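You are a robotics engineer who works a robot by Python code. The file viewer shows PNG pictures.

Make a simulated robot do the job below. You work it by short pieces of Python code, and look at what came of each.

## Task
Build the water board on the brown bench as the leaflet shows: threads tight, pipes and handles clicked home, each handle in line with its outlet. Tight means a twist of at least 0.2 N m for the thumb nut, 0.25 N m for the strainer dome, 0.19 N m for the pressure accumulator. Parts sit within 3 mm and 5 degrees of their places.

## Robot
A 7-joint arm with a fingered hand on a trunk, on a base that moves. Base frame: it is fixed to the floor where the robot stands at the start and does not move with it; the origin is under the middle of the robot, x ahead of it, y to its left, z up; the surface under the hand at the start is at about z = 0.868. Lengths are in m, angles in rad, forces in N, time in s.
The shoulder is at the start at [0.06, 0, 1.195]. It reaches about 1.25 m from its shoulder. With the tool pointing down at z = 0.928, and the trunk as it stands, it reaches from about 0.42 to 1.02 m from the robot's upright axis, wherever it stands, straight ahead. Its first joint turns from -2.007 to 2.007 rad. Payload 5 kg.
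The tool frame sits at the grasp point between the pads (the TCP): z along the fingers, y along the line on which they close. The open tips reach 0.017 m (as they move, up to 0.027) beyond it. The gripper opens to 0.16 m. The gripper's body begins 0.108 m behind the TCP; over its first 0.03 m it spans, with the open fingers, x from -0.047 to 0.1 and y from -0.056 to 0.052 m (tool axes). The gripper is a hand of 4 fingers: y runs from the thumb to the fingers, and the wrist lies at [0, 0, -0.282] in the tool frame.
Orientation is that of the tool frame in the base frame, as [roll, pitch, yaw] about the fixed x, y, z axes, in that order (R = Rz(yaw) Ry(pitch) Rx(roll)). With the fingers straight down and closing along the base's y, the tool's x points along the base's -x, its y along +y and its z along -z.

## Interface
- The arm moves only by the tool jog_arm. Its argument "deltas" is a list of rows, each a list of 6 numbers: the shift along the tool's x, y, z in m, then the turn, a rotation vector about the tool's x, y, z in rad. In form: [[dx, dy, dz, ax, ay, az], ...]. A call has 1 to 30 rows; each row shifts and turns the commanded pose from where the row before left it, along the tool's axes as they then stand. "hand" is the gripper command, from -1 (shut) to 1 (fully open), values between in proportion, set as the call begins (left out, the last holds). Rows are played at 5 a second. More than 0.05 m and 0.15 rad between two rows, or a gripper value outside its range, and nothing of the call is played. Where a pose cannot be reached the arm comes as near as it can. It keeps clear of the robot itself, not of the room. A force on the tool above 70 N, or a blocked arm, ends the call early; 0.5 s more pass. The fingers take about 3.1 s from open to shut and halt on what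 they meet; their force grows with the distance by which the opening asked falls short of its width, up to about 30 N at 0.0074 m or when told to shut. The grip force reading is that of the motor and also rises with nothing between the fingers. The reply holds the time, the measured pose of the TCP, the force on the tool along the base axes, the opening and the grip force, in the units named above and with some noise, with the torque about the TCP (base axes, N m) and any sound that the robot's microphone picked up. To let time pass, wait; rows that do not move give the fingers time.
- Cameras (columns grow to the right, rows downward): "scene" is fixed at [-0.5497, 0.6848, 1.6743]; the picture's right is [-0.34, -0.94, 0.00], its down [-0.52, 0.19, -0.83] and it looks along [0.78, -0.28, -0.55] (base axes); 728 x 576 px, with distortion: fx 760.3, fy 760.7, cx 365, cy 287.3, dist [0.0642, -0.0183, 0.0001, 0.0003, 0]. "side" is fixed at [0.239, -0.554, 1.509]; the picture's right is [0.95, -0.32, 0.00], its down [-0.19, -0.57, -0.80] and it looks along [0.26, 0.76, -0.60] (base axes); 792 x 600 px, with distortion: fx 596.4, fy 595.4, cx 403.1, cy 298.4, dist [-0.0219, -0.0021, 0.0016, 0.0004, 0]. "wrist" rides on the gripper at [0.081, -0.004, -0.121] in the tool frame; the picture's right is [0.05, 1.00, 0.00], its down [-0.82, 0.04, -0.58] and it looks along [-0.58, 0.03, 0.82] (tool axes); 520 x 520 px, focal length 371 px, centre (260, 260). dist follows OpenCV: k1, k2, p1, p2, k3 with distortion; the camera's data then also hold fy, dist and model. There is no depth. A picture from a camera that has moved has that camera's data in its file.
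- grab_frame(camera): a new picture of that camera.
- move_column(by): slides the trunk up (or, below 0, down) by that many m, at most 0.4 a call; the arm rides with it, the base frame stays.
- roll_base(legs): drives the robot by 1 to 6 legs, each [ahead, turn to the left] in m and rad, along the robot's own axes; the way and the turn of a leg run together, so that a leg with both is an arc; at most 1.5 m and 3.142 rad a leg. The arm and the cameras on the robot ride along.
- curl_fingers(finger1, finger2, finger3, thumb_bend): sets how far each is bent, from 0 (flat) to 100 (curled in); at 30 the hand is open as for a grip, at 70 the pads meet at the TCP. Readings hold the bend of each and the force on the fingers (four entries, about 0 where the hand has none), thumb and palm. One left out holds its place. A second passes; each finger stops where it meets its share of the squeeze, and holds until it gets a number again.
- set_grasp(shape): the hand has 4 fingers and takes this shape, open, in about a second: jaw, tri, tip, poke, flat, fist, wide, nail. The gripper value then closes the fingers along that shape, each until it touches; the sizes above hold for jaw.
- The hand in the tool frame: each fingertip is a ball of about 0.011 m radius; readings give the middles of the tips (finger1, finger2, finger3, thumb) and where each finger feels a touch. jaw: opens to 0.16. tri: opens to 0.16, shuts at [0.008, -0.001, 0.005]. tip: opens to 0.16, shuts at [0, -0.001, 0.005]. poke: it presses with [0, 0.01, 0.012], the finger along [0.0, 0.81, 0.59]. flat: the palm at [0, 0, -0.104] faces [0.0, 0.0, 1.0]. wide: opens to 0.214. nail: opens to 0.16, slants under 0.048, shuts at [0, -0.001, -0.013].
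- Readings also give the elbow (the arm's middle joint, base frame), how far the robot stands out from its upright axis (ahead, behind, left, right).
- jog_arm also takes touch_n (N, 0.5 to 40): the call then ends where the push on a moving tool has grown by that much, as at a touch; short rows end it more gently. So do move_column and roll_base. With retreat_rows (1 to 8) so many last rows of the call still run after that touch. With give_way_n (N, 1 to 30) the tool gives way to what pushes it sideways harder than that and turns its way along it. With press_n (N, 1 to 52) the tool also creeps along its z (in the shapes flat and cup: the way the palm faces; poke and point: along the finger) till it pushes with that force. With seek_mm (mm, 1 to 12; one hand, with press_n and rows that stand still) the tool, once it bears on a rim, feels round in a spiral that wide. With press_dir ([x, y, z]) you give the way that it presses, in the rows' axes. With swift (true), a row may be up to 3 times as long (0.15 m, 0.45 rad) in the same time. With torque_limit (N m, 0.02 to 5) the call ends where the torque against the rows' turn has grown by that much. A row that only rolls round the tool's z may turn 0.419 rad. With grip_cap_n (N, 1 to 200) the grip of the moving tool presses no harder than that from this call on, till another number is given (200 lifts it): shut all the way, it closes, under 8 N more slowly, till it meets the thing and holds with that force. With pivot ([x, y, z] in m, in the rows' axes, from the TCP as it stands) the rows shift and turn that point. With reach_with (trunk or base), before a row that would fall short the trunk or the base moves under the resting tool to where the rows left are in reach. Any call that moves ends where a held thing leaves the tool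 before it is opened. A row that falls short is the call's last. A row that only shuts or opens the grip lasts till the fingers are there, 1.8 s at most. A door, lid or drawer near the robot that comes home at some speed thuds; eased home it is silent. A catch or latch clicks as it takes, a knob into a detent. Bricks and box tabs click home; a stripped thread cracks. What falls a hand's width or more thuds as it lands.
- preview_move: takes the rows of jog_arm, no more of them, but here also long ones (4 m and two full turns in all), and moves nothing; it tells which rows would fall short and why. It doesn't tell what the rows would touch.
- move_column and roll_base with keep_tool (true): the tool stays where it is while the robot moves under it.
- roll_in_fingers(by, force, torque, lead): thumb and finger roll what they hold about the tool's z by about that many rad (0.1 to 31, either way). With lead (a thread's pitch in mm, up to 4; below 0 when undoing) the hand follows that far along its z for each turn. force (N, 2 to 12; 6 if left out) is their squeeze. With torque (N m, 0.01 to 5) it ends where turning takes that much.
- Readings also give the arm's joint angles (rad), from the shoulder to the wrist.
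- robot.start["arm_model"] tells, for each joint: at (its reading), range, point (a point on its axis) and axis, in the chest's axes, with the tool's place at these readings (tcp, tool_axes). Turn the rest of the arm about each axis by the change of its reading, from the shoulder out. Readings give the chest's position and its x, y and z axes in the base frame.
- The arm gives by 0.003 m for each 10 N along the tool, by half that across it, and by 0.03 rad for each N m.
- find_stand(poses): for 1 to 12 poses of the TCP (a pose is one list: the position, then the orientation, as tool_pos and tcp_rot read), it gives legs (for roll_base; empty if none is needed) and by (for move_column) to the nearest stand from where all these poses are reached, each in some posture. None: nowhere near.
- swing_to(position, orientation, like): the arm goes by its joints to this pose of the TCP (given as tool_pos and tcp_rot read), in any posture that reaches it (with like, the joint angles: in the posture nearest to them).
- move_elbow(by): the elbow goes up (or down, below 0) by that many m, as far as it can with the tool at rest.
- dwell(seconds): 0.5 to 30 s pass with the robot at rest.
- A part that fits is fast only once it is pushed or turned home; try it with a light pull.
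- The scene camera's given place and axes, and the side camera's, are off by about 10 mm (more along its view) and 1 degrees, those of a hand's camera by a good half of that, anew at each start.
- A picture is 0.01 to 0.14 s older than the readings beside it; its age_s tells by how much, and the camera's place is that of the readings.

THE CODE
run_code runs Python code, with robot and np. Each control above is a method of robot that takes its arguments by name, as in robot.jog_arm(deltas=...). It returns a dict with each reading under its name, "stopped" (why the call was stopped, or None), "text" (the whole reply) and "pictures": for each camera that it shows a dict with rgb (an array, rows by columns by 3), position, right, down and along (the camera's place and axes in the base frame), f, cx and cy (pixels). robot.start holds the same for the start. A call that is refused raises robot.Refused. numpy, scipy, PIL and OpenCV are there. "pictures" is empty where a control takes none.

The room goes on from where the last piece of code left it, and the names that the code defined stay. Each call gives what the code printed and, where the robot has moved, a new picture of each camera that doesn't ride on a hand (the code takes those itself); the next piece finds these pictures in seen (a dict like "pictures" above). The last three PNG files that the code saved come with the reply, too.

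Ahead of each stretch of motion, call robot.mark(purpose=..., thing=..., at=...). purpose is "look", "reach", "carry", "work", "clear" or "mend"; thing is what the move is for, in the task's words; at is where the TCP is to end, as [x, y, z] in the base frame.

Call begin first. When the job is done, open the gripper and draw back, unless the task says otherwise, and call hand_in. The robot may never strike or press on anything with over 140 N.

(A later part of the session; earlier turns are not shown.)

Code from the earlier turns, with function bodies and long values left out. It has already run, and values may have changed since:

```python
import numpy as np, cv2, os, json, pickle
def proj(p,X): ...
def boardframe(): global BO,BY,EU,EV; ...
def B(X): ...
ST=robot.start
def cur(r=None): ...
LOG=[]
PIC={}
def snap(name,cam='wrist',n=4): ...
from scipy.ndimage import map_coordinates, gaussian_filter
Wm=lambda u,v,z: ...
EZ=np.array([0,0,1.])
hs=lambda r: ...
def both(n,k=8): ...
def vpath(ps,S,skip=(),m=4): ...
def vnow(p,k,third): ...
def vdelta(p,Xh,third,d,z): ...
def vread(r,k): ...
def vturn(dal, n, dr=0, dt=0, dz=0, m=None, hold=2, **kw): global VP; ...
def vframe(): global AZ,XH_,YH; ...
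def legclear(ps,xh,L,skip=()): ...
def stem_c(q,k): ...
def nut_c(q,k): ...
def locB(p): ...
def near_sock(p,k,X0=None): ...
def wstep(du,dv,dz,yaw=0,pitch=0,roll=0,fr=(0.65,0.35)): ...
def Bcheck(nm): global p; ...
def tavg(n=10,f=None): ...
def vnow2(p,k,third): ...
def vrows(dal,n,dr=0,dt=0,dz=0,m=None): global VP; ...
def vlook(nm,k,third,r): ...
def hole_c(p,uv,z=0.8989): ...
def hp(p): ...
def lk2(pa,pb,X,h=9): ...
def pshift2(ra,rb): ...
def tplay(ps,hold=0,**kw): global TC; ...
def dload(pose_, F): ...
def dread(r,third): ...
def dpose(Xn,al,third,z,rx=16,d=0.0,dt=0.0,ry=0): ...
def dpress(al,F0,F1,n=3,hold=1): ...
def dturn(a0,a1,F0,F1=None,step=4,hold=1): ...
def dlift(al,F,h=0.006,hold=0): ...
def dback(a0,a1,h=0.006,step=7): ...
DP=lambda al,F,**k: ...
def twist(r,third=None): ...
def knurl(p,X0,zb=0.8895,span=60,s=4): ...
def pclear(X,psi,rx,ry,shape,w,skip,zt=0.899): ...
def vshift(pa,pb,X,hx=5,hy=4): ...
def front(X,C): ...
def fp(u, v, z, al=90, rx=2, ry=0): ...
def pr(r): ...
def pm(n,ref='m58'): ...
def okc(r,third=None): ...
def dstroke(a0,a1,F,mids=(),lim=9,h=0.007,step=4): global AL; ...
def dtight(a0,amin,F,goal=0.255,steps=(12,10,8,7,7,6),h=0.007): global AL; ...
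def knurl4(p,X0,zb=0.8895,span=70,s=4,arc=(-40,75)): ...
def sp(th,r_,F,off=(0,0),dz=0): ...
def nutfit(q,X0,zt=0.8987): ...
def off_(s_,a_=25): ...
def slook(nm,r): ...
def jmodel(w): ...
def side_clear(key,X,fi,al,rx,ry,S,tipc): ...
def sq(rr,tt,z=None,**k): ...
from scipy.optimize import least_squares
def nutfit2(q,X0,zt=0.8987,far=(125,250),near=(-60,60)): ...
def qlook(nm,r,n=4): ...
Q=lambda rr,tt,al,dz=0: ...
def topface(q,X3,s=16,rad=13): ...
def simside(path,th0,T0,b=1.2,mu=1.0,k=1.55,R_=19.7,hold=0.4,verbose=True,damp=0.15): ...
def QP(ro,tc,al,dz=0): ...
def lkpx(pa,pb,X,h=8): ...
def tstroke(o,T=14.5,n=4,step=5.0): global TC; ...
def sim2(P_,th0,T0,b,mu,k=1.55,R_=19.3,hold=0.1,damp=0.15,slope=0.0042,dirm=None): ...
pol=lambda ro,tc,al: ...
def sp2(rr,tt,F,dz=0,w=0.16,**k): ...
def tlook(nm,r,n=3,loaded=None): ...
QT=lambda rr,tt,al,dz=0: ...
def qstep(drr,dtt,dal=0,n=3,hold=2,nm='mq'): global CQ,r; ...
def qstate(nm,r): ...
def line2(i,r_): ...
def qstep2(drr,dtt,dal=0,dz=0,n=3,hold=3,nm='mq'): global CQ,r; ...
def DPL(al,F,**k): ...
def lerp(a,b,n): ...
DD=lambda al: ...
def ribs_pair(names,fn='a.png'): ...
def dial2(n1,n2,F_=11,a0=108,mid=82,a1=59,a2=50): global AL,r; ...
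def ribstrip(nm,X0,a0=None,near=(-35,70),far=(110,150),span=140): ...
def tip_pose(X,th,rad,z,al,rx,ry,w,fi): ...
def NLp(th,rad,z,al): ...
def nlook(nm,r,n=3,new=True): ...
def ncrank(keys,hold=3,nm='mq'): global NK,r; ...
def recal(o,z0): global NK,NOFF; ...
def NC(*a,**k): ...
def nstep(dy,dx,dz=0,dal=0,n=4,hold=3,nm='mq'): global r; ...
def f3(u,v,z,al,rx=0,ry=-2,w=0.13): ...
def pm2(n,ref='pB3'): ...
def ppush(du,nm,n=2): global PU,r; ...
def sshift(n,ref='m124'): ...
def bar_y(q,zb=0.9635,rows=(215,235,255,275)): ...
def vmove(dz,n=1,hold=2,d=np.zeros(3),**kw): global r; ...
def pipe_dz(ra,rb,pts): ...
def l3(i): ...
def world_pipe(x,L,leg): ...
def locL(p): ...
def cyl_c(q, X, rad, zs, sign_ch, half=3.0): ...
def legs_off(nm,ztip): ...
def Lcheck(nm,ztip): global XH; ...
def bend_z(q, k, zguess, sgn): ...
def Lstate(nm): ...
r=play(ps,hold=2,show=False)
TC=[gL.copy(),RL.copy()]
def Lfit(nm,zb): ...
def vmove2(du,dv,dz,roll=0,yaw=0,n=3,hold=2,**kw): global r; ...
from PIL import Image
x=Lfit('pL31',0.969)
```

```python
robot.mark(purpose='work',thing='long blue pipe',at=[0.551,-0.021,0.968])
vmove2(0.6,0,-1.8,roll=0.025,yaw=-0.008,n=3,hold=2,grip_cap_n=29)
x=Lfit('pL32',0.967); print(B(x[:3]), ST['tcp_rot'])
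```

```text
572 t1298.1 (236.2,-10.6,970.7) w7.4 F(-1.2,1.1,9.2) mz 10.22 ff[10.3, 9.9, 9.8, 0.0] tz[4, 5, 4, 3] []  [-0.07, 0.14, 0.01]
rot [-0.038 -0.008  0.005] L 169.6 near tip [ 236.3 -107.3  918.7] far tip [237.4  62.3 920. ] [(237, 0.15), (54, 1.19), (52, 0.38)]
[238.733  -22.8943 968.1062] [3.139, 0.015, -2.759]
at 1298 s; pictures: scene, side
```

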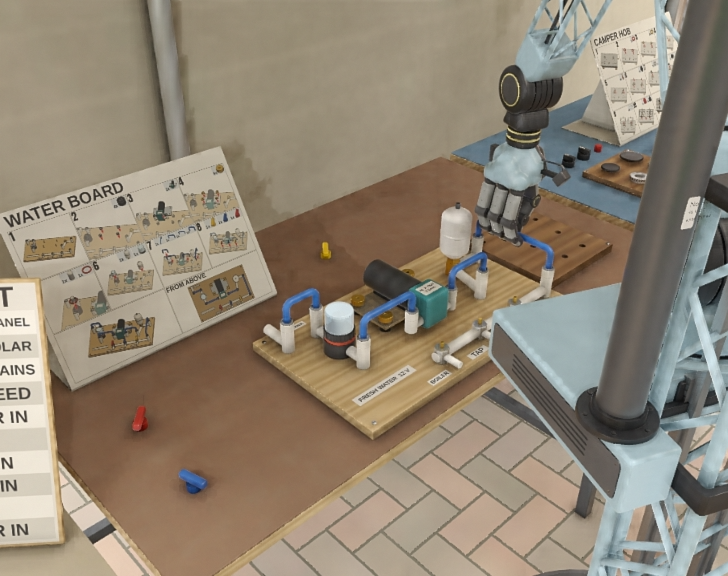

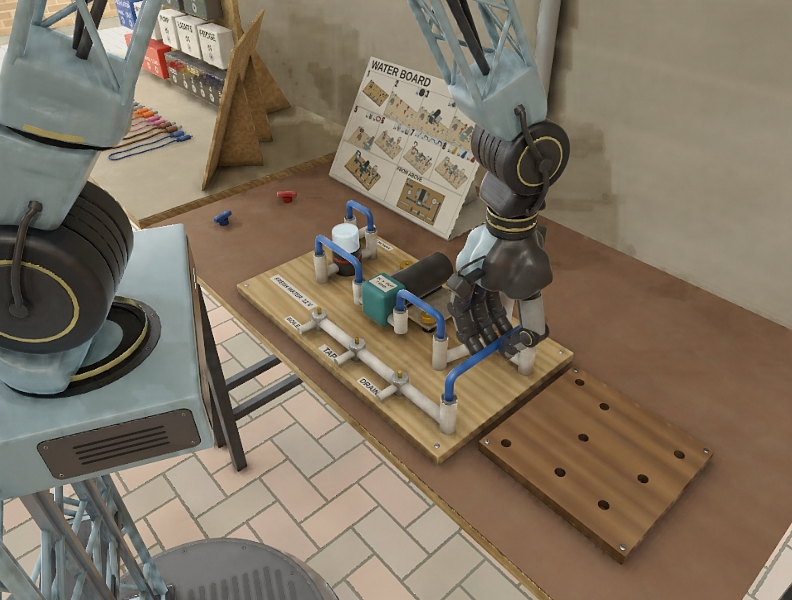

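```python
vmove2(0.0,-0.4,-2.2,roll=0.005,yaw=-0.006,n=3,hold=2)
x=Lfit('pL33',0.966); print(B(x[:3]), ST['tcp_rot'])
print([bend_z(PIC['pL33'+c],'sMan',0.965,1) for c in 'cs'])
```

```text
573 t1299.2 (235.4,-11.1,968.2) w7.4 F(0.2,1.5,9.7) mz 9.86 ff[10.1, 10.0, 9.8, 0.1] tz[4, 6, 3, 4] []  [-0.04, 0.1, -0.02]
rot [0.038 0.002 0.006] L 169.6 near tip [ 238.4 -107.3  916.2] far tip [239.6  62.3 915.8] [(239, 0.21), (56, 0.61), (50, 0.39)]
[237.1362 -22.3872 964.7659] [3.139, 0.016, -2.759]
[np.float64(971.51), np.float64(975.38)]
at 1299 s; pictures: scene, side
```

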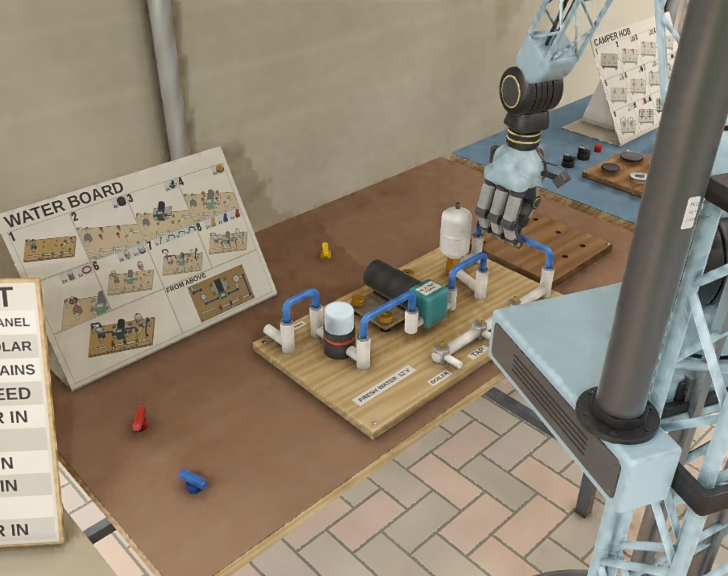

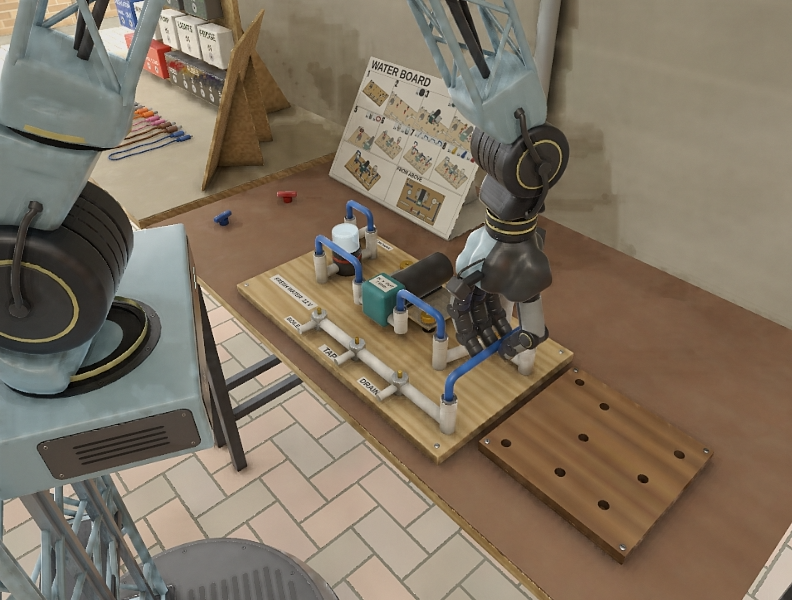

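```python
vmove2(0.0,-0.3,-2.2,roll=0.0,yaw=0,n=3,hold=2)
x=Lfit('pL34',0.965); print(B(x[:3]), ST['tcp_rot'])
print([bend_z(PIC['pL34'+c],'sMan',0.965,1) for c in 'cs'])
```

```text
574 t1300.3 (236.0,-9.9,967.0) w7.4 F(0.1,2.1,10.8) mz 10.8 ff[10.0, 9.9, 9.9, 0.0] tz[4, 5, 4, 3] []  [-0.06, 0.16, -0.03]
rot [-0.053  0.005  0.004] L 169.59 near tip [ 236.5 -107.3  915.3] far tip [237.3  62.3 914.4] [(237, 0.13), (56, 1.43), (54, 0.3)]
[239.4889 -22.2108 963.5909] [3.139, 0.015, -2.759]
[np.float64(971.43), np.float64(974.1)]
at 1300 s; pictures: scene, side
```

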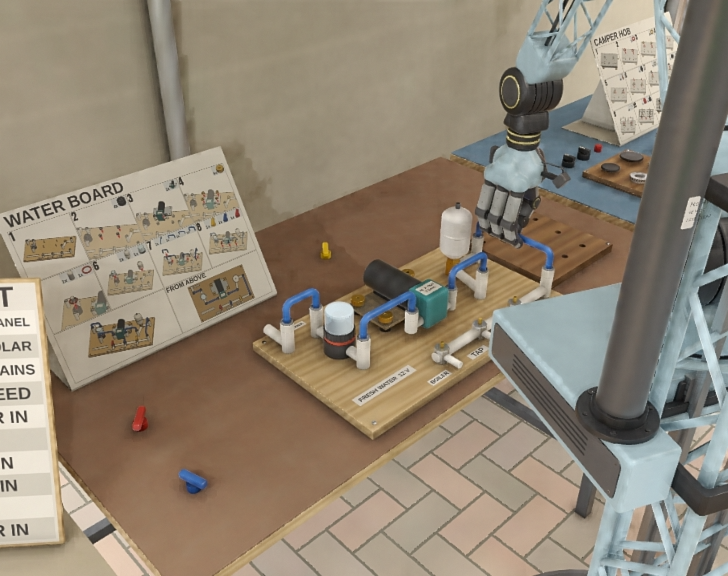

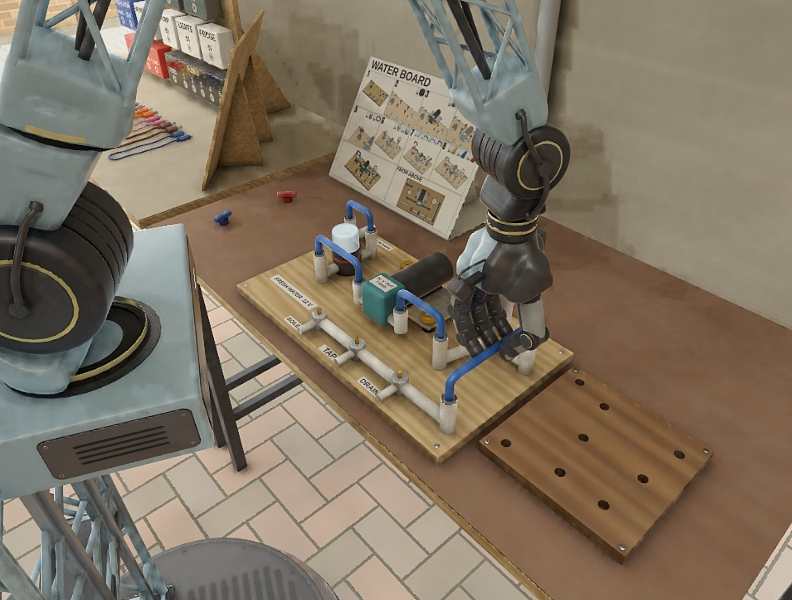

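```python
vmove2(0.0,-0.5,-2.2,roll=0.0,yaw=0,n=3,hold=2)
x=Lfit('pL35',0.964); print(B(x[:3]), ST['tcp_rot'])
print([bend_z(PIC['pL35'+c],'sMan',0.965,1) for c in 'cs'])
```

```text
575 t1301.4 (236.0,-9.7,966.5) w7.4 F(0.2,1.5,13.6) mz 12.82 ff[10.1, 9.9, 10.0, 0.1] tz[4, 4, 3, 3] []  [-0.07, 0.17, -0.05]
rot [-0.061  0.008  0.004] L 169.6 near tip [ 236.1 -107.3  915.3] far tip [236.9  62.3 914. ] [(239, 0.15), (56, 1.34), (52, 0.25)]
[239.4798 -22.0991 963.3536] [3.139, 0.016, -2.759]
[np.float64(971.31), np.float64(973.89)]
at 1301 s; pictures: scene, side
```

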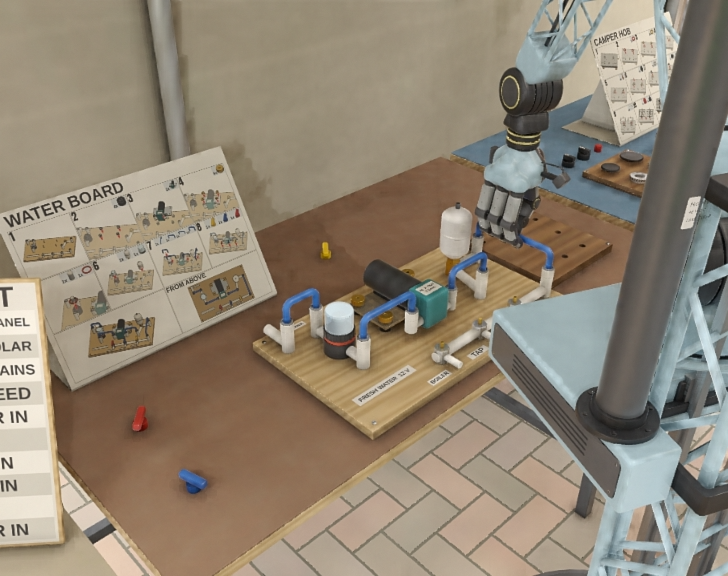

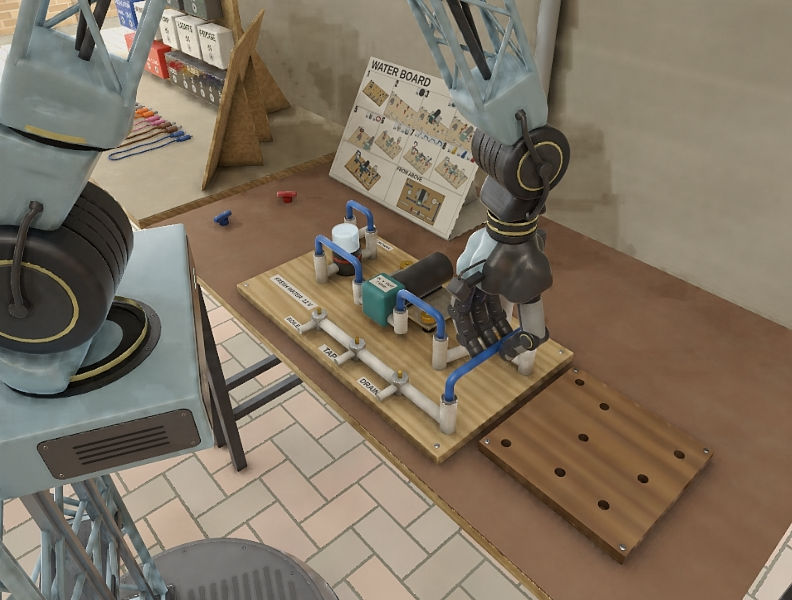

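```python
idx=[i for i,x in enumerate(LOG) if any(l.startswith('heard') for l in x['text'].split('\n'))]
print(idx)
done=set()
for i in idx:
    if LOG[i]['time']>880 and i<520:
        for j in range(i-2,i+3):
            if j not in done: print(l3(j)); done.add(j)
        print()
```

```text
[253, 289, 290, 295, 296, 298, 307, 312, 313, 344, 361, 363, 364, 396, 423, 424, 506, 523, 532, 562]
342 t887.7 (-85.5,-54.2,925.9) w159.8 F(1.0,14.7,-2.5) mz -2.02 ff[0.0, 8.9, 9.2, 0.0] tz[None, 6, 5, None] [] 
343 t889.8 (-52.3,-52.3,927.7) w159.8 F(-2.3,23.5,-2.0) mz -2.4 ff[0.1, 15.6, 13.1, 0.0] tz[None, 7, 8, None] [] 
344 t892.1 (-9.5,-36.3,926.0) w158.9 F(1.6,-2.8,9.1) mz 4.76 ff[2.6, 17.6, 6.8, 0.1] tz[-57, 9, 4, None] ['heard: snap'] 
345 t893.8 (-9.8,-12.6,1004.1) w159.6 F(-0.9,0.2,-0.4) mz -0.03 ff[0.0, 0.0, 0.1, 0.1] tz[] [] 
346 t896.9 (-108.8,-24.1,992.6) w26.5 F(0.5,0.9,-0.3) mz -0.07 ff[0.1, 0.0, 0.0, 0.1] tz[] [] 

359 t918.8 (97.6,-28.4,971.1) w20.8 F(-0.0,-1.1,0.6) mz None ff[0.0, 0.0, 0.0, 0.0] tz[] [] 
360 t920.4 (97.6,-28.1,971.4) w8.1 F(-0.5,0.8,-0.3) mz 0.49 ff[5.2, 4.2, 5.3, 0.0] tz[5, 6, 5, 5] [] 
361 t921.9 (97.0,-26.1,968.7) w8.3 F(0.0,3.1,3.7) mz 3.53 ff[6.3, 4.9, 6.1, 0.0] tz[6, 5, 5, 4] ['heard: snap'] 
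362 t923.2 (97.6,-26.6,968.9) w7.9 F(-0.7,2.8,-1.0) mz -1.59 ff[5.5, 4.3, 5.5, 0.1] tz[7, 6, 6, 5] [] 
363 t924.1 (98.0,-26.3,973.1) w7.5 F(-0.4,0.7,-0.1) mz 0.08 ff[4.4, 3.4, 5.1, 0.0] tz[4, 6, 5, 4] ['heard: pop'] 

364 t926.4 (98.3,-25.8,967.9) w7.5 F(-2.4,1.6,4.8) mz 3.53 ff[6.7, 6.2, 6.9, 0.0] tz[5, 5, 4, 4] ['heard: snap'] 
365 t927.3 (98.2,-25.7,967.4) w7.4 F(-0.5,-0.4,9.4) mz 9.37 ff[6.9, 6.5, 7.2, 0.1] tz[5, 4, 6, 3] [] 

366 t928.2 (97.6,-24.9,967.7) w7.2 F(-0.5,-0.4,15.9) mz 15.02 ff[6.9, 6.9, 6.3, 0.0] tz[5, 4, 6, 3] [] 

394 t983.1 (-20.5,-45.0,924.4) w159.8 F(-3.0,3.5,0.1) mz None ff[0.0, 4.2, 1.8, 0.0] tz[None, 3, 5, None] [] 
395 t986.1 (-63.8,-57.8,924.5) w159.7 F(-5.3,8.9,1.0) mz 0.0 ff[0.0, 12.6, 9.8, 0.0] tz[None, 5, 5, None] [] 
396 t990.4 (-60.3,-65.6,926.5) w159.7 F(3.4,-11.4,6.1) mz 8.28 ff[0.0, 0.0, 0.1, 0.0] tz[] ['heard: pop'] 
397 t992.4 (-60.2,-57.8,951.7) w159.7 F(-0.9,0.4,0.8) mz 0.07 ff[0.1, 0.1, 0.0, 0.0] tz[] [] 
398 t994.6 (-36.3,-59.6,940.2) w159.3 F(2.0,-1.5,11.8) mz 11.07 ff[0.0, 2.0, 8.8, 0.1] tz[None, 14, 14, None] [] 

421 t1043.1 (-65.9,-65.8,919.8) w159.8 F(0.2,-3.4,14.7) mz None ff[0.0, 8.3, 5.5, 0.0] tz[None, 14, 13, None] [] 
422 t1044.6 (-86.9,-62.5,919.6) w159.4 F(-0.9,-1.0,2.0) mz None ff[0.0, 0.9, 1.2, 0.0] tz[None, 12, 14, None] [] stopped in row 6: the force on
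423 t1048.5 (77.6,-88.6,920.1) w159.2 F(1.1,4.1,1.4) mz 1.92 ff[0.0, 1.4, 2.5, 0.0] tz[None, -49, -49, None] ['heard: snap'] 
424 t1050.0 (71.9,-83.3,920.4) w159.8 F(0.4,-0.4,1.2) mz -0.21 ff[0.0, 0.0, 0.0, 0.0] tz[] ['heard: pop'] 
425 t1051.3 (69.4,-80.4,922.1) w159.8 F(5.4,-0.8,1.2) mz 1.53 ff[0.0, 0.1, 0.0, 0.0] tz[] [] 

426 t1052.4 (68.9,-79.4,921.6) w159.7 F(9.2,-0.8,2.5) mz 4.71 ff[0.1, 0.0, 0.0, 0.0] tz[] [] 

504 t1203.4 (-128.0,-7.1,911.1) w131.1 F(-8.4,40.6,1.9) mz 2.84 ff[0.0, 0.1, 39.9, 0.0] tz[None, None, 6, None] [] 
505 t1204.9 (-129.4,-3.4,911.1) w131.2 F(-4.3,43.6,2.2) mz 3.07 ff[0.1, 0.0, 41.7, 0.0] tz[None, None, 6, None] [] 
506 t1206.8 (-123.4,-21.9,911.5) w128.3 F(3.0,2.4,8.2) mz 5.59 ff[0.0, 10.5, 2.3, 0.0] tz[None, 5, 4, None] ['heard: snap'] 
507 t1208.8 (-127.6,-16.1,989.9) w129.1 F(-0.8,0.1,-0.1) mz None ff[0.1, 0.0, 0.1, 0.1] tz[] [] 
508 t1211.7 (-82.1,-25.1,924.0) w129.0 F(-4.9,0.4,0.8) mz 1.38 ff[0.0, 0.0, 0.0, 0.0] tz[] []
at 1301 s; pictures: none, as the robot has not moved
```

```python
vmove2(0.0,-0.6,-2.2,roll=0.0,yaw=0,n=2,hold=2)
x=Lfit('pL36',0.964); print(B(x[:3]), ST['tcp_rot'])
print([bend_z(PIC['pL36'+c],'sMan',0.965,1) for c in 'cs'])
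```

```text
576 t1302.3 (237.1,-11.6,966.0) w7.8 F(-0.1,3.4,19.7) mz 18.45 ff[10.0, 10.6, 9.9, 0.0] tz[3, 4, 4, 3] []  [-0.01, 0.07, 0.03]
rot [-0.007  0.008  0.005] L 169.6 near tip [ 237.6 -107.3  915.6] far tip [238.6  62.3 914.2] [(239, 0.13), (56, 0.63), (52, 0.28)]
[238.4456 -22.1051 963.7318] [-3.138, 0.019, -2.766]
[np.float64(971.39), np.float64(973.79)]
at 1302 s; pictures: scene, side
```

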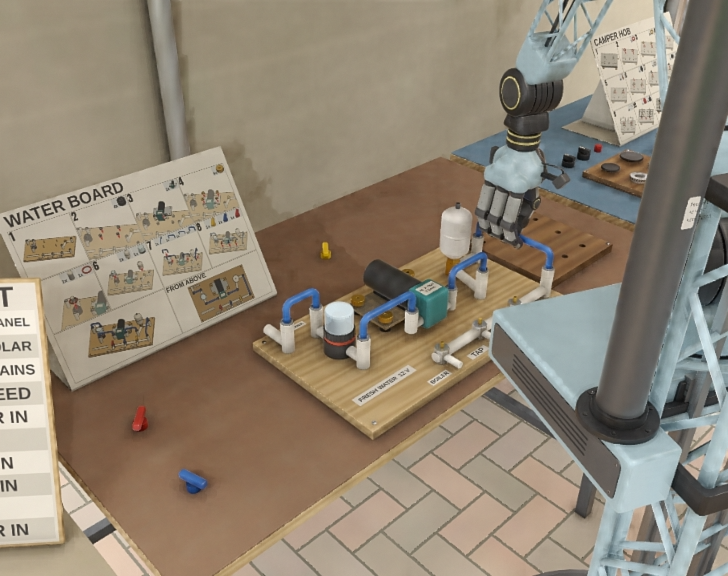

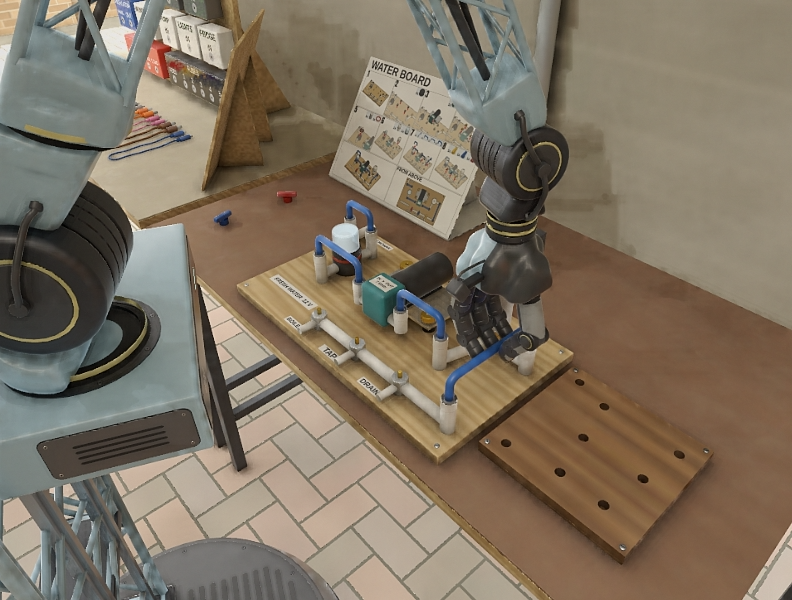

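```python
vmove2(0.0,1.2,10.0,roll=-0.01,yaw=0.005,n=3,hold=2,grip_cap_n=24)
both('pL37',8)
print([bend_z(PIC['pL37'+c],'sMan',0.965,1) for c in 'cs'], B(TC[0]))
```

```text
577 t1303.4 (237.3,-10.7,966.8) w7.1 F(-0.1,2.9,-3.9) mz -4.17 ff[8.5, 8.0, 6.5, 0.0] tz[4, 5, 5, 4] []  [0.0, -0.01, -0.02]
[np.float64(971.28), np.float64(974.08)] [236.5    -13.8    966.9923]
at 1303 s; pictures: scene, side
```

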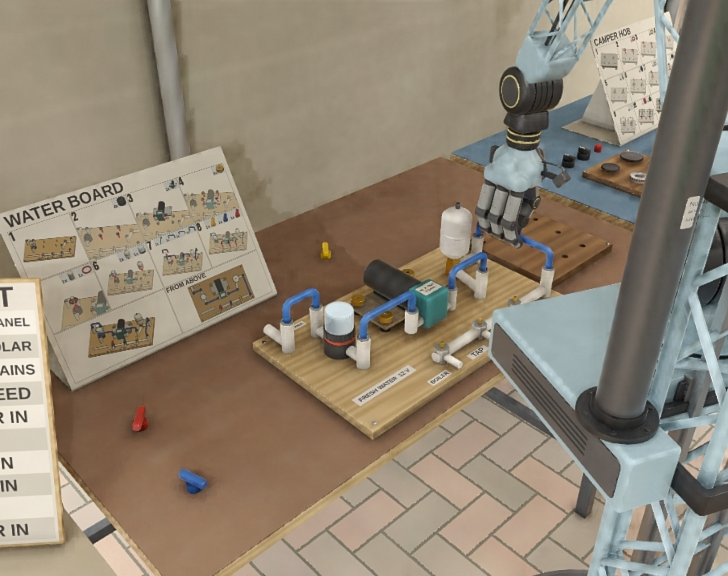

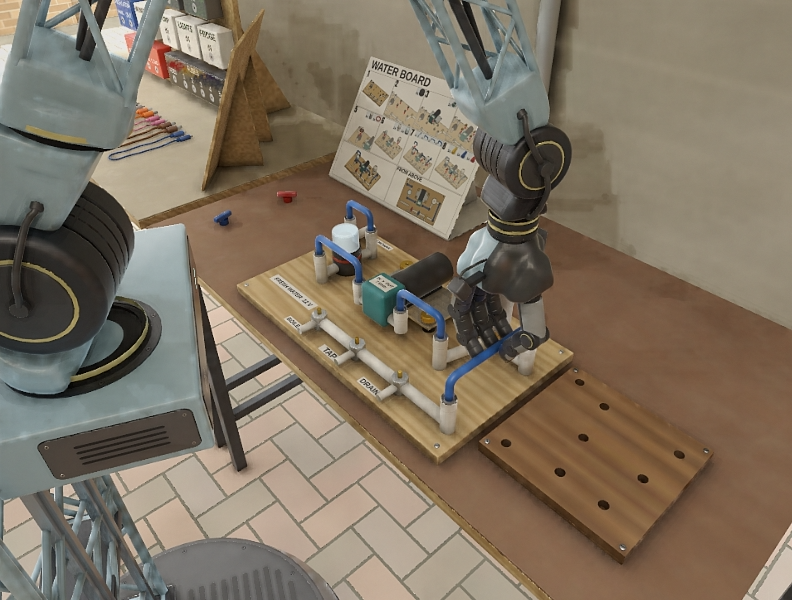

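```python
vmove2(0.0,1.0,1.3,n=1,hold=3)
both('pL38',8)
print([bend_z(PIC['pL38'+c],'sMan',0.965,1) for c in 'cs'], B(TC[0]))
pipe_dz('pL36','pL38',[Wm(238,-100,0.958),Wm(238,-80,0.964)])
x=Lfit('pL38',0.964)
```

```text
578 t1304.3 (237.3,-10.7,967.2) w7.2 F(-0.5,0.6,-8.6) mz -8.06 ff[8.2, 7.8, 6.4, 0.0] tz[5, 5, 5, 4] []  [-0.02, -0.02, 0.01]
[np.float64(971.5), np.float64(974.26)] [236.5    -12.8    968.2923]
[ 238. -100.  958.] [(0.38, np.float64(0.99)), (-0.03, np.float64(0.99))]
[238. -80. 964.] [(-0.36, np.float64(0.98)), (0.12, np.float64(0.99))]
rot [-0.011  0.014  0.006] L 169.6 near tip [ 237.3 -107.4  916. ] far tip [238.4  62.2 913.6] [(238, 0.24), (54, 0.62), (54, 0.3)]
at 1304 s; pictures: scene, side
```

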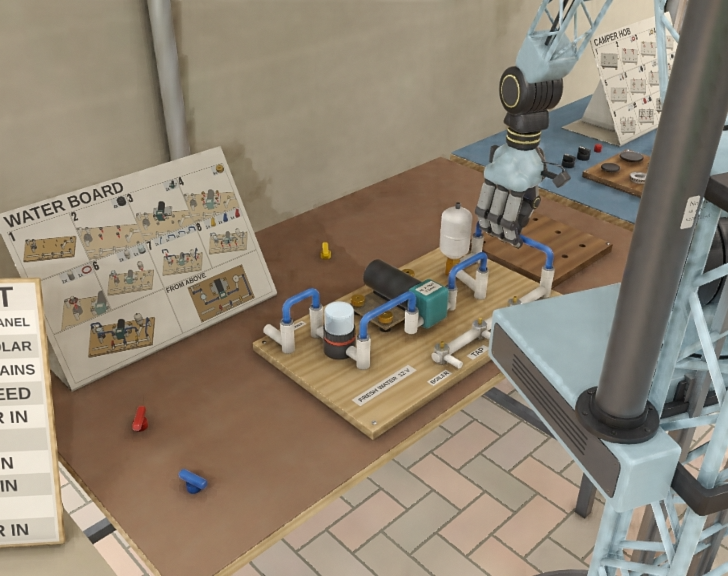

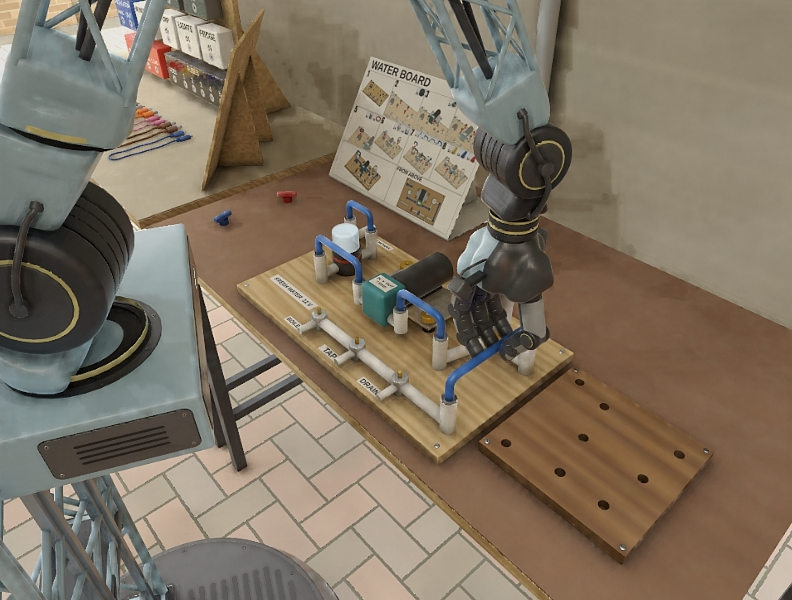

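```python
print([k for k in PIC if k.startswith('pL') and k.endswith('s')])
def shift2(pa,pb,X,h=7,mask=None):
    uv=proj(pa,X); g=np.mgrid[-h:h+1,-h:h+1]; yy=g[0].ravel()+uv[1]; xx=g[1].ravel()+uv[0]
    f=lambda q: gaussian_filter(q['rgb'].astype(float)@np.array([-1,0,1.0]),0.7)
    A=f(pa); Bq=f(pb); a=map_coordinates(A,[yy,xx],order=3)
    def res(p): return map_coordinates(Bq,[yy+p[1],xx+p[0]],order=3)*p[2]+p[3]-a
    s=least_squares(res,[0,0,1,0],loss='soft_l1',f_scale=4); return s.x[:2]
def shift3(ra,rb,X,h=7):
    A=[];b=[]
    for c in 'sc':
        pa=PIC[ra+c]; d=shift2(pa,PIC[rb+c],X,h)
        J=np.array([proj(pa,X+e*0.001)-proj(pa,X) for e in (EU,EV,EZ)]).T
        A.append(J); b.append(d)
    A=np.vstack(A); b=np.concatenate(b); x=np.linalg.lstsq(A,b,rcond=None)[0]; return x.round(2),round(float(np.linalg.norm(A@x-b)),2)
Xb=Wm(238,-102,0.960)
for k in [k[:-1] for k in PIC if k.startswith('pL') and k.endswith('s')]:
    if k+'c' in PIC: print(k,shift3('pL36',k,Xb,8), PIC[k+'s'].get('time'))
```

```text
['pL3s', 'pL4s', 'pL5s', 'pL6s', 'pL7s', 'pL8s', 'pL9s', 'pL10s', 'pL11s', 'pL12s', 'pL13s', 'pL14s', 'pL15s', 'pL16s', 'pL17s', 'pL18s', 'pL19s', 'pL20s', 'pL21s', 'pL22s', 'pL23s', 'pL24s', 'pL25s', 'pL30s', 'pL31s', 'pL32s', 'pL33s', 'pL34s', 'pL35s', 'pL36s', 'pL37s', 'pL38s']
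pL3 (array([-0.47, -0.8 , 23.7 ]), 0.67) None
pL4 (array([-0.43,  0.06, 17.08]), 0.36) None
pL5 (array([-0.94, -0.51,  9.37]), 0.38) None
pL6 (array([-0.56, -0.12, 10.55]), 0.31) None
pL7 (array([ 0.49, -0.79,  3.97]), 0.28) None
pL8 (array([ 0.15, -1.06,  2.26]), 0.32) None
pL9 (array([-0.19, -0.77,  3.16]), 0.3) None
pL10 (array([-0.06,  0.03,  6.64]), 0.4) None
pL11 (array([ 0.76, -0.25,  6.83]), 0.15) None
pL12 (array([ 1.19, -0.2 ,  7.04]), 0.13) None
pL13 (array([ 0.37, -0.3 ,  6.13]), 0.03) None
pL14 (array([ 1.07, -0.82,  4.58]), 0.31) None
pL15 (array([ 0.53, -0.55,  4.85]), 0.28) None
pL16 (array([ 1.11, -0.6 ,  4.32]), 0.21) None
pL17 (array([-0.13,  0.02,  4.24]), 0.14) None
pL18 (array([-0.1 , -0.27,  0.37]), 0.09) None
pL19 (array([-0.77, -0.1 ,  0.49]), 0.33) None
pL20 (array([-0.05, -0.41,  0.4 ]), 0.11) None
pL21 (array([-0.26, -0.5 ,  0.51]), 0.13) None
pL22 (array([-0.09, -0.58,  1.24]), 0.09) None
pL23 (array([-0.09, -0.59,  1.24]), 0.09) None
pL24 (array([-0.21, -0.68,  5.99]), 0.23) None
pL25 (array([-0.48, -0.09,  4.99]), 0.12) None
pL30 (array([-0.48, -0.09,  4.99]), 0.12) None
pL31 (array([-0.48, -0.09,  4.99]), 0.12) None
pL32 (array([-0.59, -0.29,  3.9 ]), 0.12) None
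pL33 (array([-0.61, -0.29,  0.64]), 0.17) None
pL34 (array([-0.04, -0.08,  0.09]), 0.01) None
pL35 (array([-0.02, -0.  ,  0.05]), 0.05) None
pL36 (array([0., 0., 0.]), 0.0) None
pL37 (array([-0.05,  0.02,  0.03]), 0.0) None
pL38 (array([-0.  ,  0.06,  0.12]), 0.04) None
at 1304 s; pictures: none, as the robot has not moved
```

```python
vmove2(-1.4,0.0,-2.2,n=1,hold=3)
both('pL39',8)
print(shift3('pL36','pL39',Xb,8))
```

```text
579 t1305.2 (236.9,-12.1,968.2) w7.2 F(1.3,1.8,-3.3) mz -3.75 ff[7.9, 7.7, 6.5, 0.0] tz[4, 5, 4, 4] []  [-0.03, -0.01, -0.04]
(array([-0.72,  0.1 ,  0.09]), 0.2)
at 1305 s; pictures: scene, side
```

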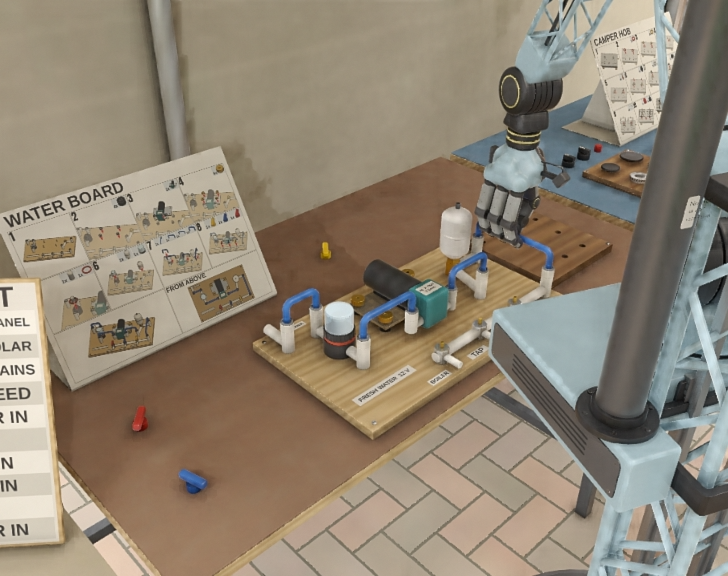

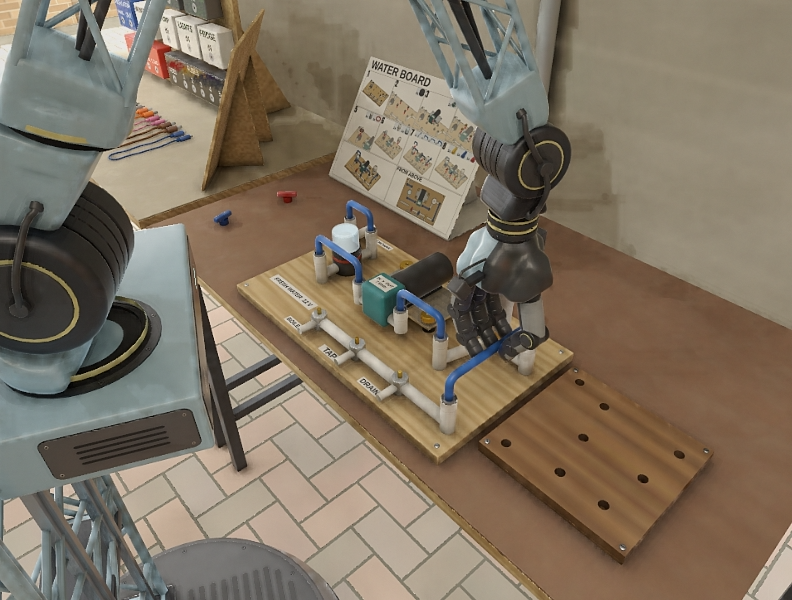

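```python
ks=[k[:-1] for k in PIC if k.endswith('s') and k[:-1]+'c' in PIC and PIC[k]['rgb'].shape[1]==792]
print(ks[-110:])
print(PIC['pL39s'].keys())
```

```text
['m0', 'm8', 'm9', 'm10', 'm11', 'm17', 'm22', 'm23', 'pB3', 'pB4', 'pB5', 'pB6', 'm44', 'm45', 'm56', 'm57', 'm81', 'm82', 'm123', 'm124', 'm125', 'm127', 'm128', 'm129', 'm130', 'm131', 'm132', 'm133', 'pL3', 'pL4', 'pL5', 'pL6', 'pL7', 'pL8', 'pL9', 'pL10', 'pL11', 'pL12', 'pL13', 'pL14', 'pL15', 'pL16', 'pL17', 'pL18', 'pL19', 'pL20', 'pL21', 'pL22', 'pL23', 'pL24', 'pL25', 'pL30', 'pL31', 'pL32', 'pL33', 'pL34', 'pL35', 'pL36', 'pL37', 'pL38', 'pL39']
dict_keys(['position', 'right', 'down', 'along', 'f', 'cx', 'cy', 'fy', 'dist', 'model', 'age_s', 'rgb', 'cam', 'tool', 'tips'])
at 1305 s; pictures: none, as the robot has not moved
```

```python
XA=[Wm(-162,-26,0.960),Wm(-57,-27,0.960)]; XBp=[Wm(57,-27,0.960),Wm(136,-27,0.960)]; XC=[Wm(-227,93,0.960),Wm(-171,93,0.960)]
for k in ['m0', 'm8', 'm9', 'm10', 'm11', 'm17', 'm22', 'm23', 'pB3', 'pB4', 'pB5', 'pB6', 'm44', 'm45', 'm56', 'm57', 'm81', 'm82', 'm123', 'm124', 'm125', 'm127', 'm128', 'm129', 'm130', 'm131', 'm132', 'm133', 'pL3','pL39']:
    t=PIC[k+'s']['tool']; t=np.array(t[0]) if not isinstance(t,dict) else t
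    print(k,B(t).round(1),'A',shift3('pL39',k,XA[0],6),'B',shift3('pL39',k,XBp[0],6),shift3('pL39',k,XBp[1],6),'C',shift3('pL39',k,XC[0],6))
```

```text
m0 [-65.1  94.1 925.1] A (array([-0.31, -0.26, -0.2 ]), 0.08) B (array([ 7.34, 15.24, -2.95]), 2.1) (array([ 2.12, -9.95, -6.3 ]), 0.43) C (array([ 0.05,  0.04, -0.07]), 0.0)
m8 [ 66.2  95.8 903.6] A (array([-0.06, -0.43, -0.02]), 0.04) B (array([20.24,  0.52,  6.68]), 2.71) (array([ 2.05, -9.85, -6.27]), 0.48) C (array([ 0.01,  0.04, -0.04]), 0.0)
m9 [  1.6  52.6 917.1] A (array([-0.2 , -0.35, -0.23]), 0.03) B (array([-8.08,  1.95,  8.18]), 3.23) (array([ 2.08, -9.91, -6.35]), 0.44) C (array([ 0.03,  0.02, -0.  ]), 0.0)
m10 [ -6.1  51.5 922. ] A (array([-0.15, -0.47, -0.04]), 0.0) B (array([-6.14, -1.56,  2.22]), 8.13) (array([ 2.35, -9.68, -6.43]), 0.44) C (array([ 0.02,  0.02, -0.02]), 0.01)
m11 [ -8.4  51.8 923.2] A (array([-0.01, -0.48, -0.27]), 0.01) B (array([-1.04,  1.23, -2.81]), 9.4) (array([ 2.43, -9.56, -6.46]), 0.56) C (array([ 0.01,  0.03, -0.02]), 0.02)
m17 [ 88.6 -57.  925.1] A (array([ 0.25, -0.53, -0.05]), 0.09) B (array([ 7.59, -9.31, 10.04]), 9.93) (array([  3.  , -11.85,  -6.27]), 2.18) C (array([-0.03, -0.  ,  0.  ]), 0.0)
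m22 [ -9.5 -36.3 926. ] A (array([ 0.55, -1.69,  0.16]), 0.1) B (array([-22.11,  -3.39,  -6.7 ]), 6.22) (array([ 2.43, -9.39, -6.29]), 0.62) C (array([-4.83, -7.88,  3.84]), 1.99)
m23 [  -9.8  -12.6 1004.1] A (array([-0.01, -0.12,  0.09]), 0.01) B (array([-11.84,  -6.35,   6.47]), 8.42) (array([ 2.23, -9.6 , -6.22]), 0.62) C (array([-0.23, -0.8 , -0.35]), 0.72)
pB3 [420.1  18.4 981.1] A (array([-0.02, -0.13,  0.1 ]), 0.01) B (array([  3.14, -24.98,   8.97]), 9.25) (array([ 2.32, -9.43, -6.12]), 0.62) C (array([ 0.05,  0.03, -0.03]), 0.0)
pB4 [ 98.4 -29.2 995.7] A (array([ 0.07, -0.11,  0.14]), 0.03) B (array([-9.79, -8.36,  0.76]), 0.56) (array([-3.48,  0.1 ,  8.73]), 7.47) C (array([ 0.02, -0.04,  0.01]), 0.02)
pB5 [ 99.3 -26.4 990. ] A (array([ 0.07, -0.13,  0.15]), 0.03) B (array([ -2.8 , -11.54,  12.33]), 8.32) (array([-6.91,  1.63, -4.16]), 12.5) C (array([ 0.03, -0.03,  0.01]), 0.02)
pB6 [ 97.8 -26.9 985.2] A (array([ 0.07, -0.12,  0.13]), 0.03) B (array([-0.35, -2.12, -1.19]), 1.89) (array([ 0.91, -0.51,  0.41]), 0.3) C (array([ 0.01, -0.05,  0.05]), 0.02)
m44 [-60.3 -65.6 926.5] A (array([-0.67, -3.86,  0.95]), 1.52) B (array([ 0.36, -0.22,  0.22]), 0.05) (array([ 0.36, -0.1 , -0.37]), 0.22) C (array([ 1.92,  3.94, -0.8 ]), 1.8)
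m45 [-60.2 -57.8 951.7] A (array([-2.02,  8.35, 13.19]), 14.01) B (array([ 8.26, -6.4 ,  8.26]), 0.58) (array([ 0.29, -0.11, -0.36]), 0.12) C (array([-0.37, -3.4 , -2.73]), 3.9)
m56 [-86.9 -62.5 919.6] A (array([ 1.08, -0.14, -0.6 ]), 0.48) B (array([ 0.22, -0.04, -0.1 ]), 0.14) (array([ 0.47,  0.01, -0.45]), 0.12) C (array([ 2.18,  4.65, -0.59]), 2.36)
m57 [ 77.6 -88.6 920.1] A (array([ 0.4 , -0.45, -0.15]), 0.01) B (array([ 0.06,  0.23, -1.  ]), 0.33) (array([ 0.11, -0.12, -1.33]), 0.19) C (array([-0.21, -0.44,  0.13]), 0.17)
m81 [ 73.2 -32.3 918.2] A (array([ 0.29, -0.59,  0.19]), 0.02) B (array([-2.12,  1.18, -2.48]), 0.27) (array([ 1.18,  0.21, -1.97]), 0.61) C (array([ 0.04, -0.03,  0.01]), 0.01)
m82 [ 69.6 -25.9 932.1] A (array([ 0.33, -0.62,  0.26]), 0.06) B (array([-1.63,  0.68, -1.67]), 0.09) (array([ 0.6 ,  0.36, -1.06]), 0.2) C (array([ 0.06,  0.02, -0.01]), 0.01)
m123 [-127.6  -16.1  989.9] A (array([-0.71, -0.16, -0.22]), 0.08) B (array([-0.19, -0.12, -0.37]), 0.09) (array([ 0.1 ,  0.18, -0.62]), 0.11) C (array([ 0.04,  0.07, -0.07]), 0.01)
m124 [-82.1 -25.1 924. ] A (array([ 7.09,  6.85, -7.24]), 0.01) B (array([-0.24, -0.23, -0.59]), 0.07) (array([ 0.07,  0.2 , -0.71]), 0.05) C (array([-5.71, -8.17,  5.91]), 0.75)
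m125 [-81.6 -24.8 923.7] A (array([ 8.62,  8.54, -8.69]), 0.25) B (array([ 0.02, -0.46, -0.18]), 0.01) (array([ 0.12,  0.17, -0.73]), 0.07) C (array([-5.43, -7.79,  5.49]), 0.78)
m127 [-110.5  -25.   971.6] A (array([ 1.91,  2.15, -1.15]), 1.01) B (array([ 0.05, -0.19, -0.35]), 0.01) (array([ 0.12,  0.14, -0.58]), 0.12) C (array([-1.82,  0.06,  4.59]), 3.22)
m128 [-110.2  -27.1  972.5] A (array([-2.87, -8.32,  1.47]), 4.04) B (array([ 0.34, -0.02, -0.65]), 0.0) (array([ 0.14,  0.14, -0.53]), 0.09) C (array([-0.81, -0.15,  1.78]), 1.15)
m129 [-112.   -26.3  974. ] A (array([-3.27, -7.93,  2.97]), 4.33) B (array([ 0.37, -0.02, -0.65]), 0.04) (array([ 0.17,  0.14, -0.54]), 0.09) C (array([-3.47, -1.61,  7.03]), 3.93)
m130 [-110.7  -25.5  971. ] A (array([-2.9 , -6.82,  0.15]), 4.36) B (array([ 0.3 ,  0.07, -0.55]), 0.05) (array([ 0.16,  0.08, -0.43]), 0.16) C (array([-4.38, -3.59,  7.23]), 2.89)
m131 [ 91.3 -25.3 971.8] A (array([ 0.03, -0.04,  0.06]), 0.02) B (array([-2.02, -6.04, -2.38]), 4.26) (array([-10.29,  11.86, -12.3 ]), 0.8) C (array([-0.02, -0.05,  0.02]), 0.03)
m132 [ 94.5 -24.9 970.8] A (array([ 0.07, -0.05,  0.09]), 0.02) B (array([ 5.57,  1.59, -5.67]), 2.77) (array([ 3.23, -5.89, -0.67]), 5.41) C (array([-0.03, -0.06,  0.05]), 0.03)
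m133 [ 96.1 -26.1 972.5] A (array([ 0.05, -0.03,  0.08]), 0.02) B (array([15.27, 11.75, -7.59]), 0.05) (array([-3.89,  0.3 , -9.91]), 8.87) C (array([-0.01, -0.1 ,  0.06]), 0.03)
pL3 [236.3 -44.9 994.2] A (array([ 0.01, -0.02,  0.01]), 0.01) B (array([-0.2 , -0.09,  0.15]), 0.06) (array([-0.48, -0.73, -0.16]), 0.36) C (array([ 0.04,  0.01, -0.02]), 0.01)
pL39 [236.9 -12.1 968.2] A (array([0., 0., 0.]), 0.0) B (array([0., 0., 0.]), 0.0) (array([0., 0., 0.]), 0.0) C (array([0., 0., 0.]), 0.0)
at 1305 s; pictures: none, as the robot has not moved
```

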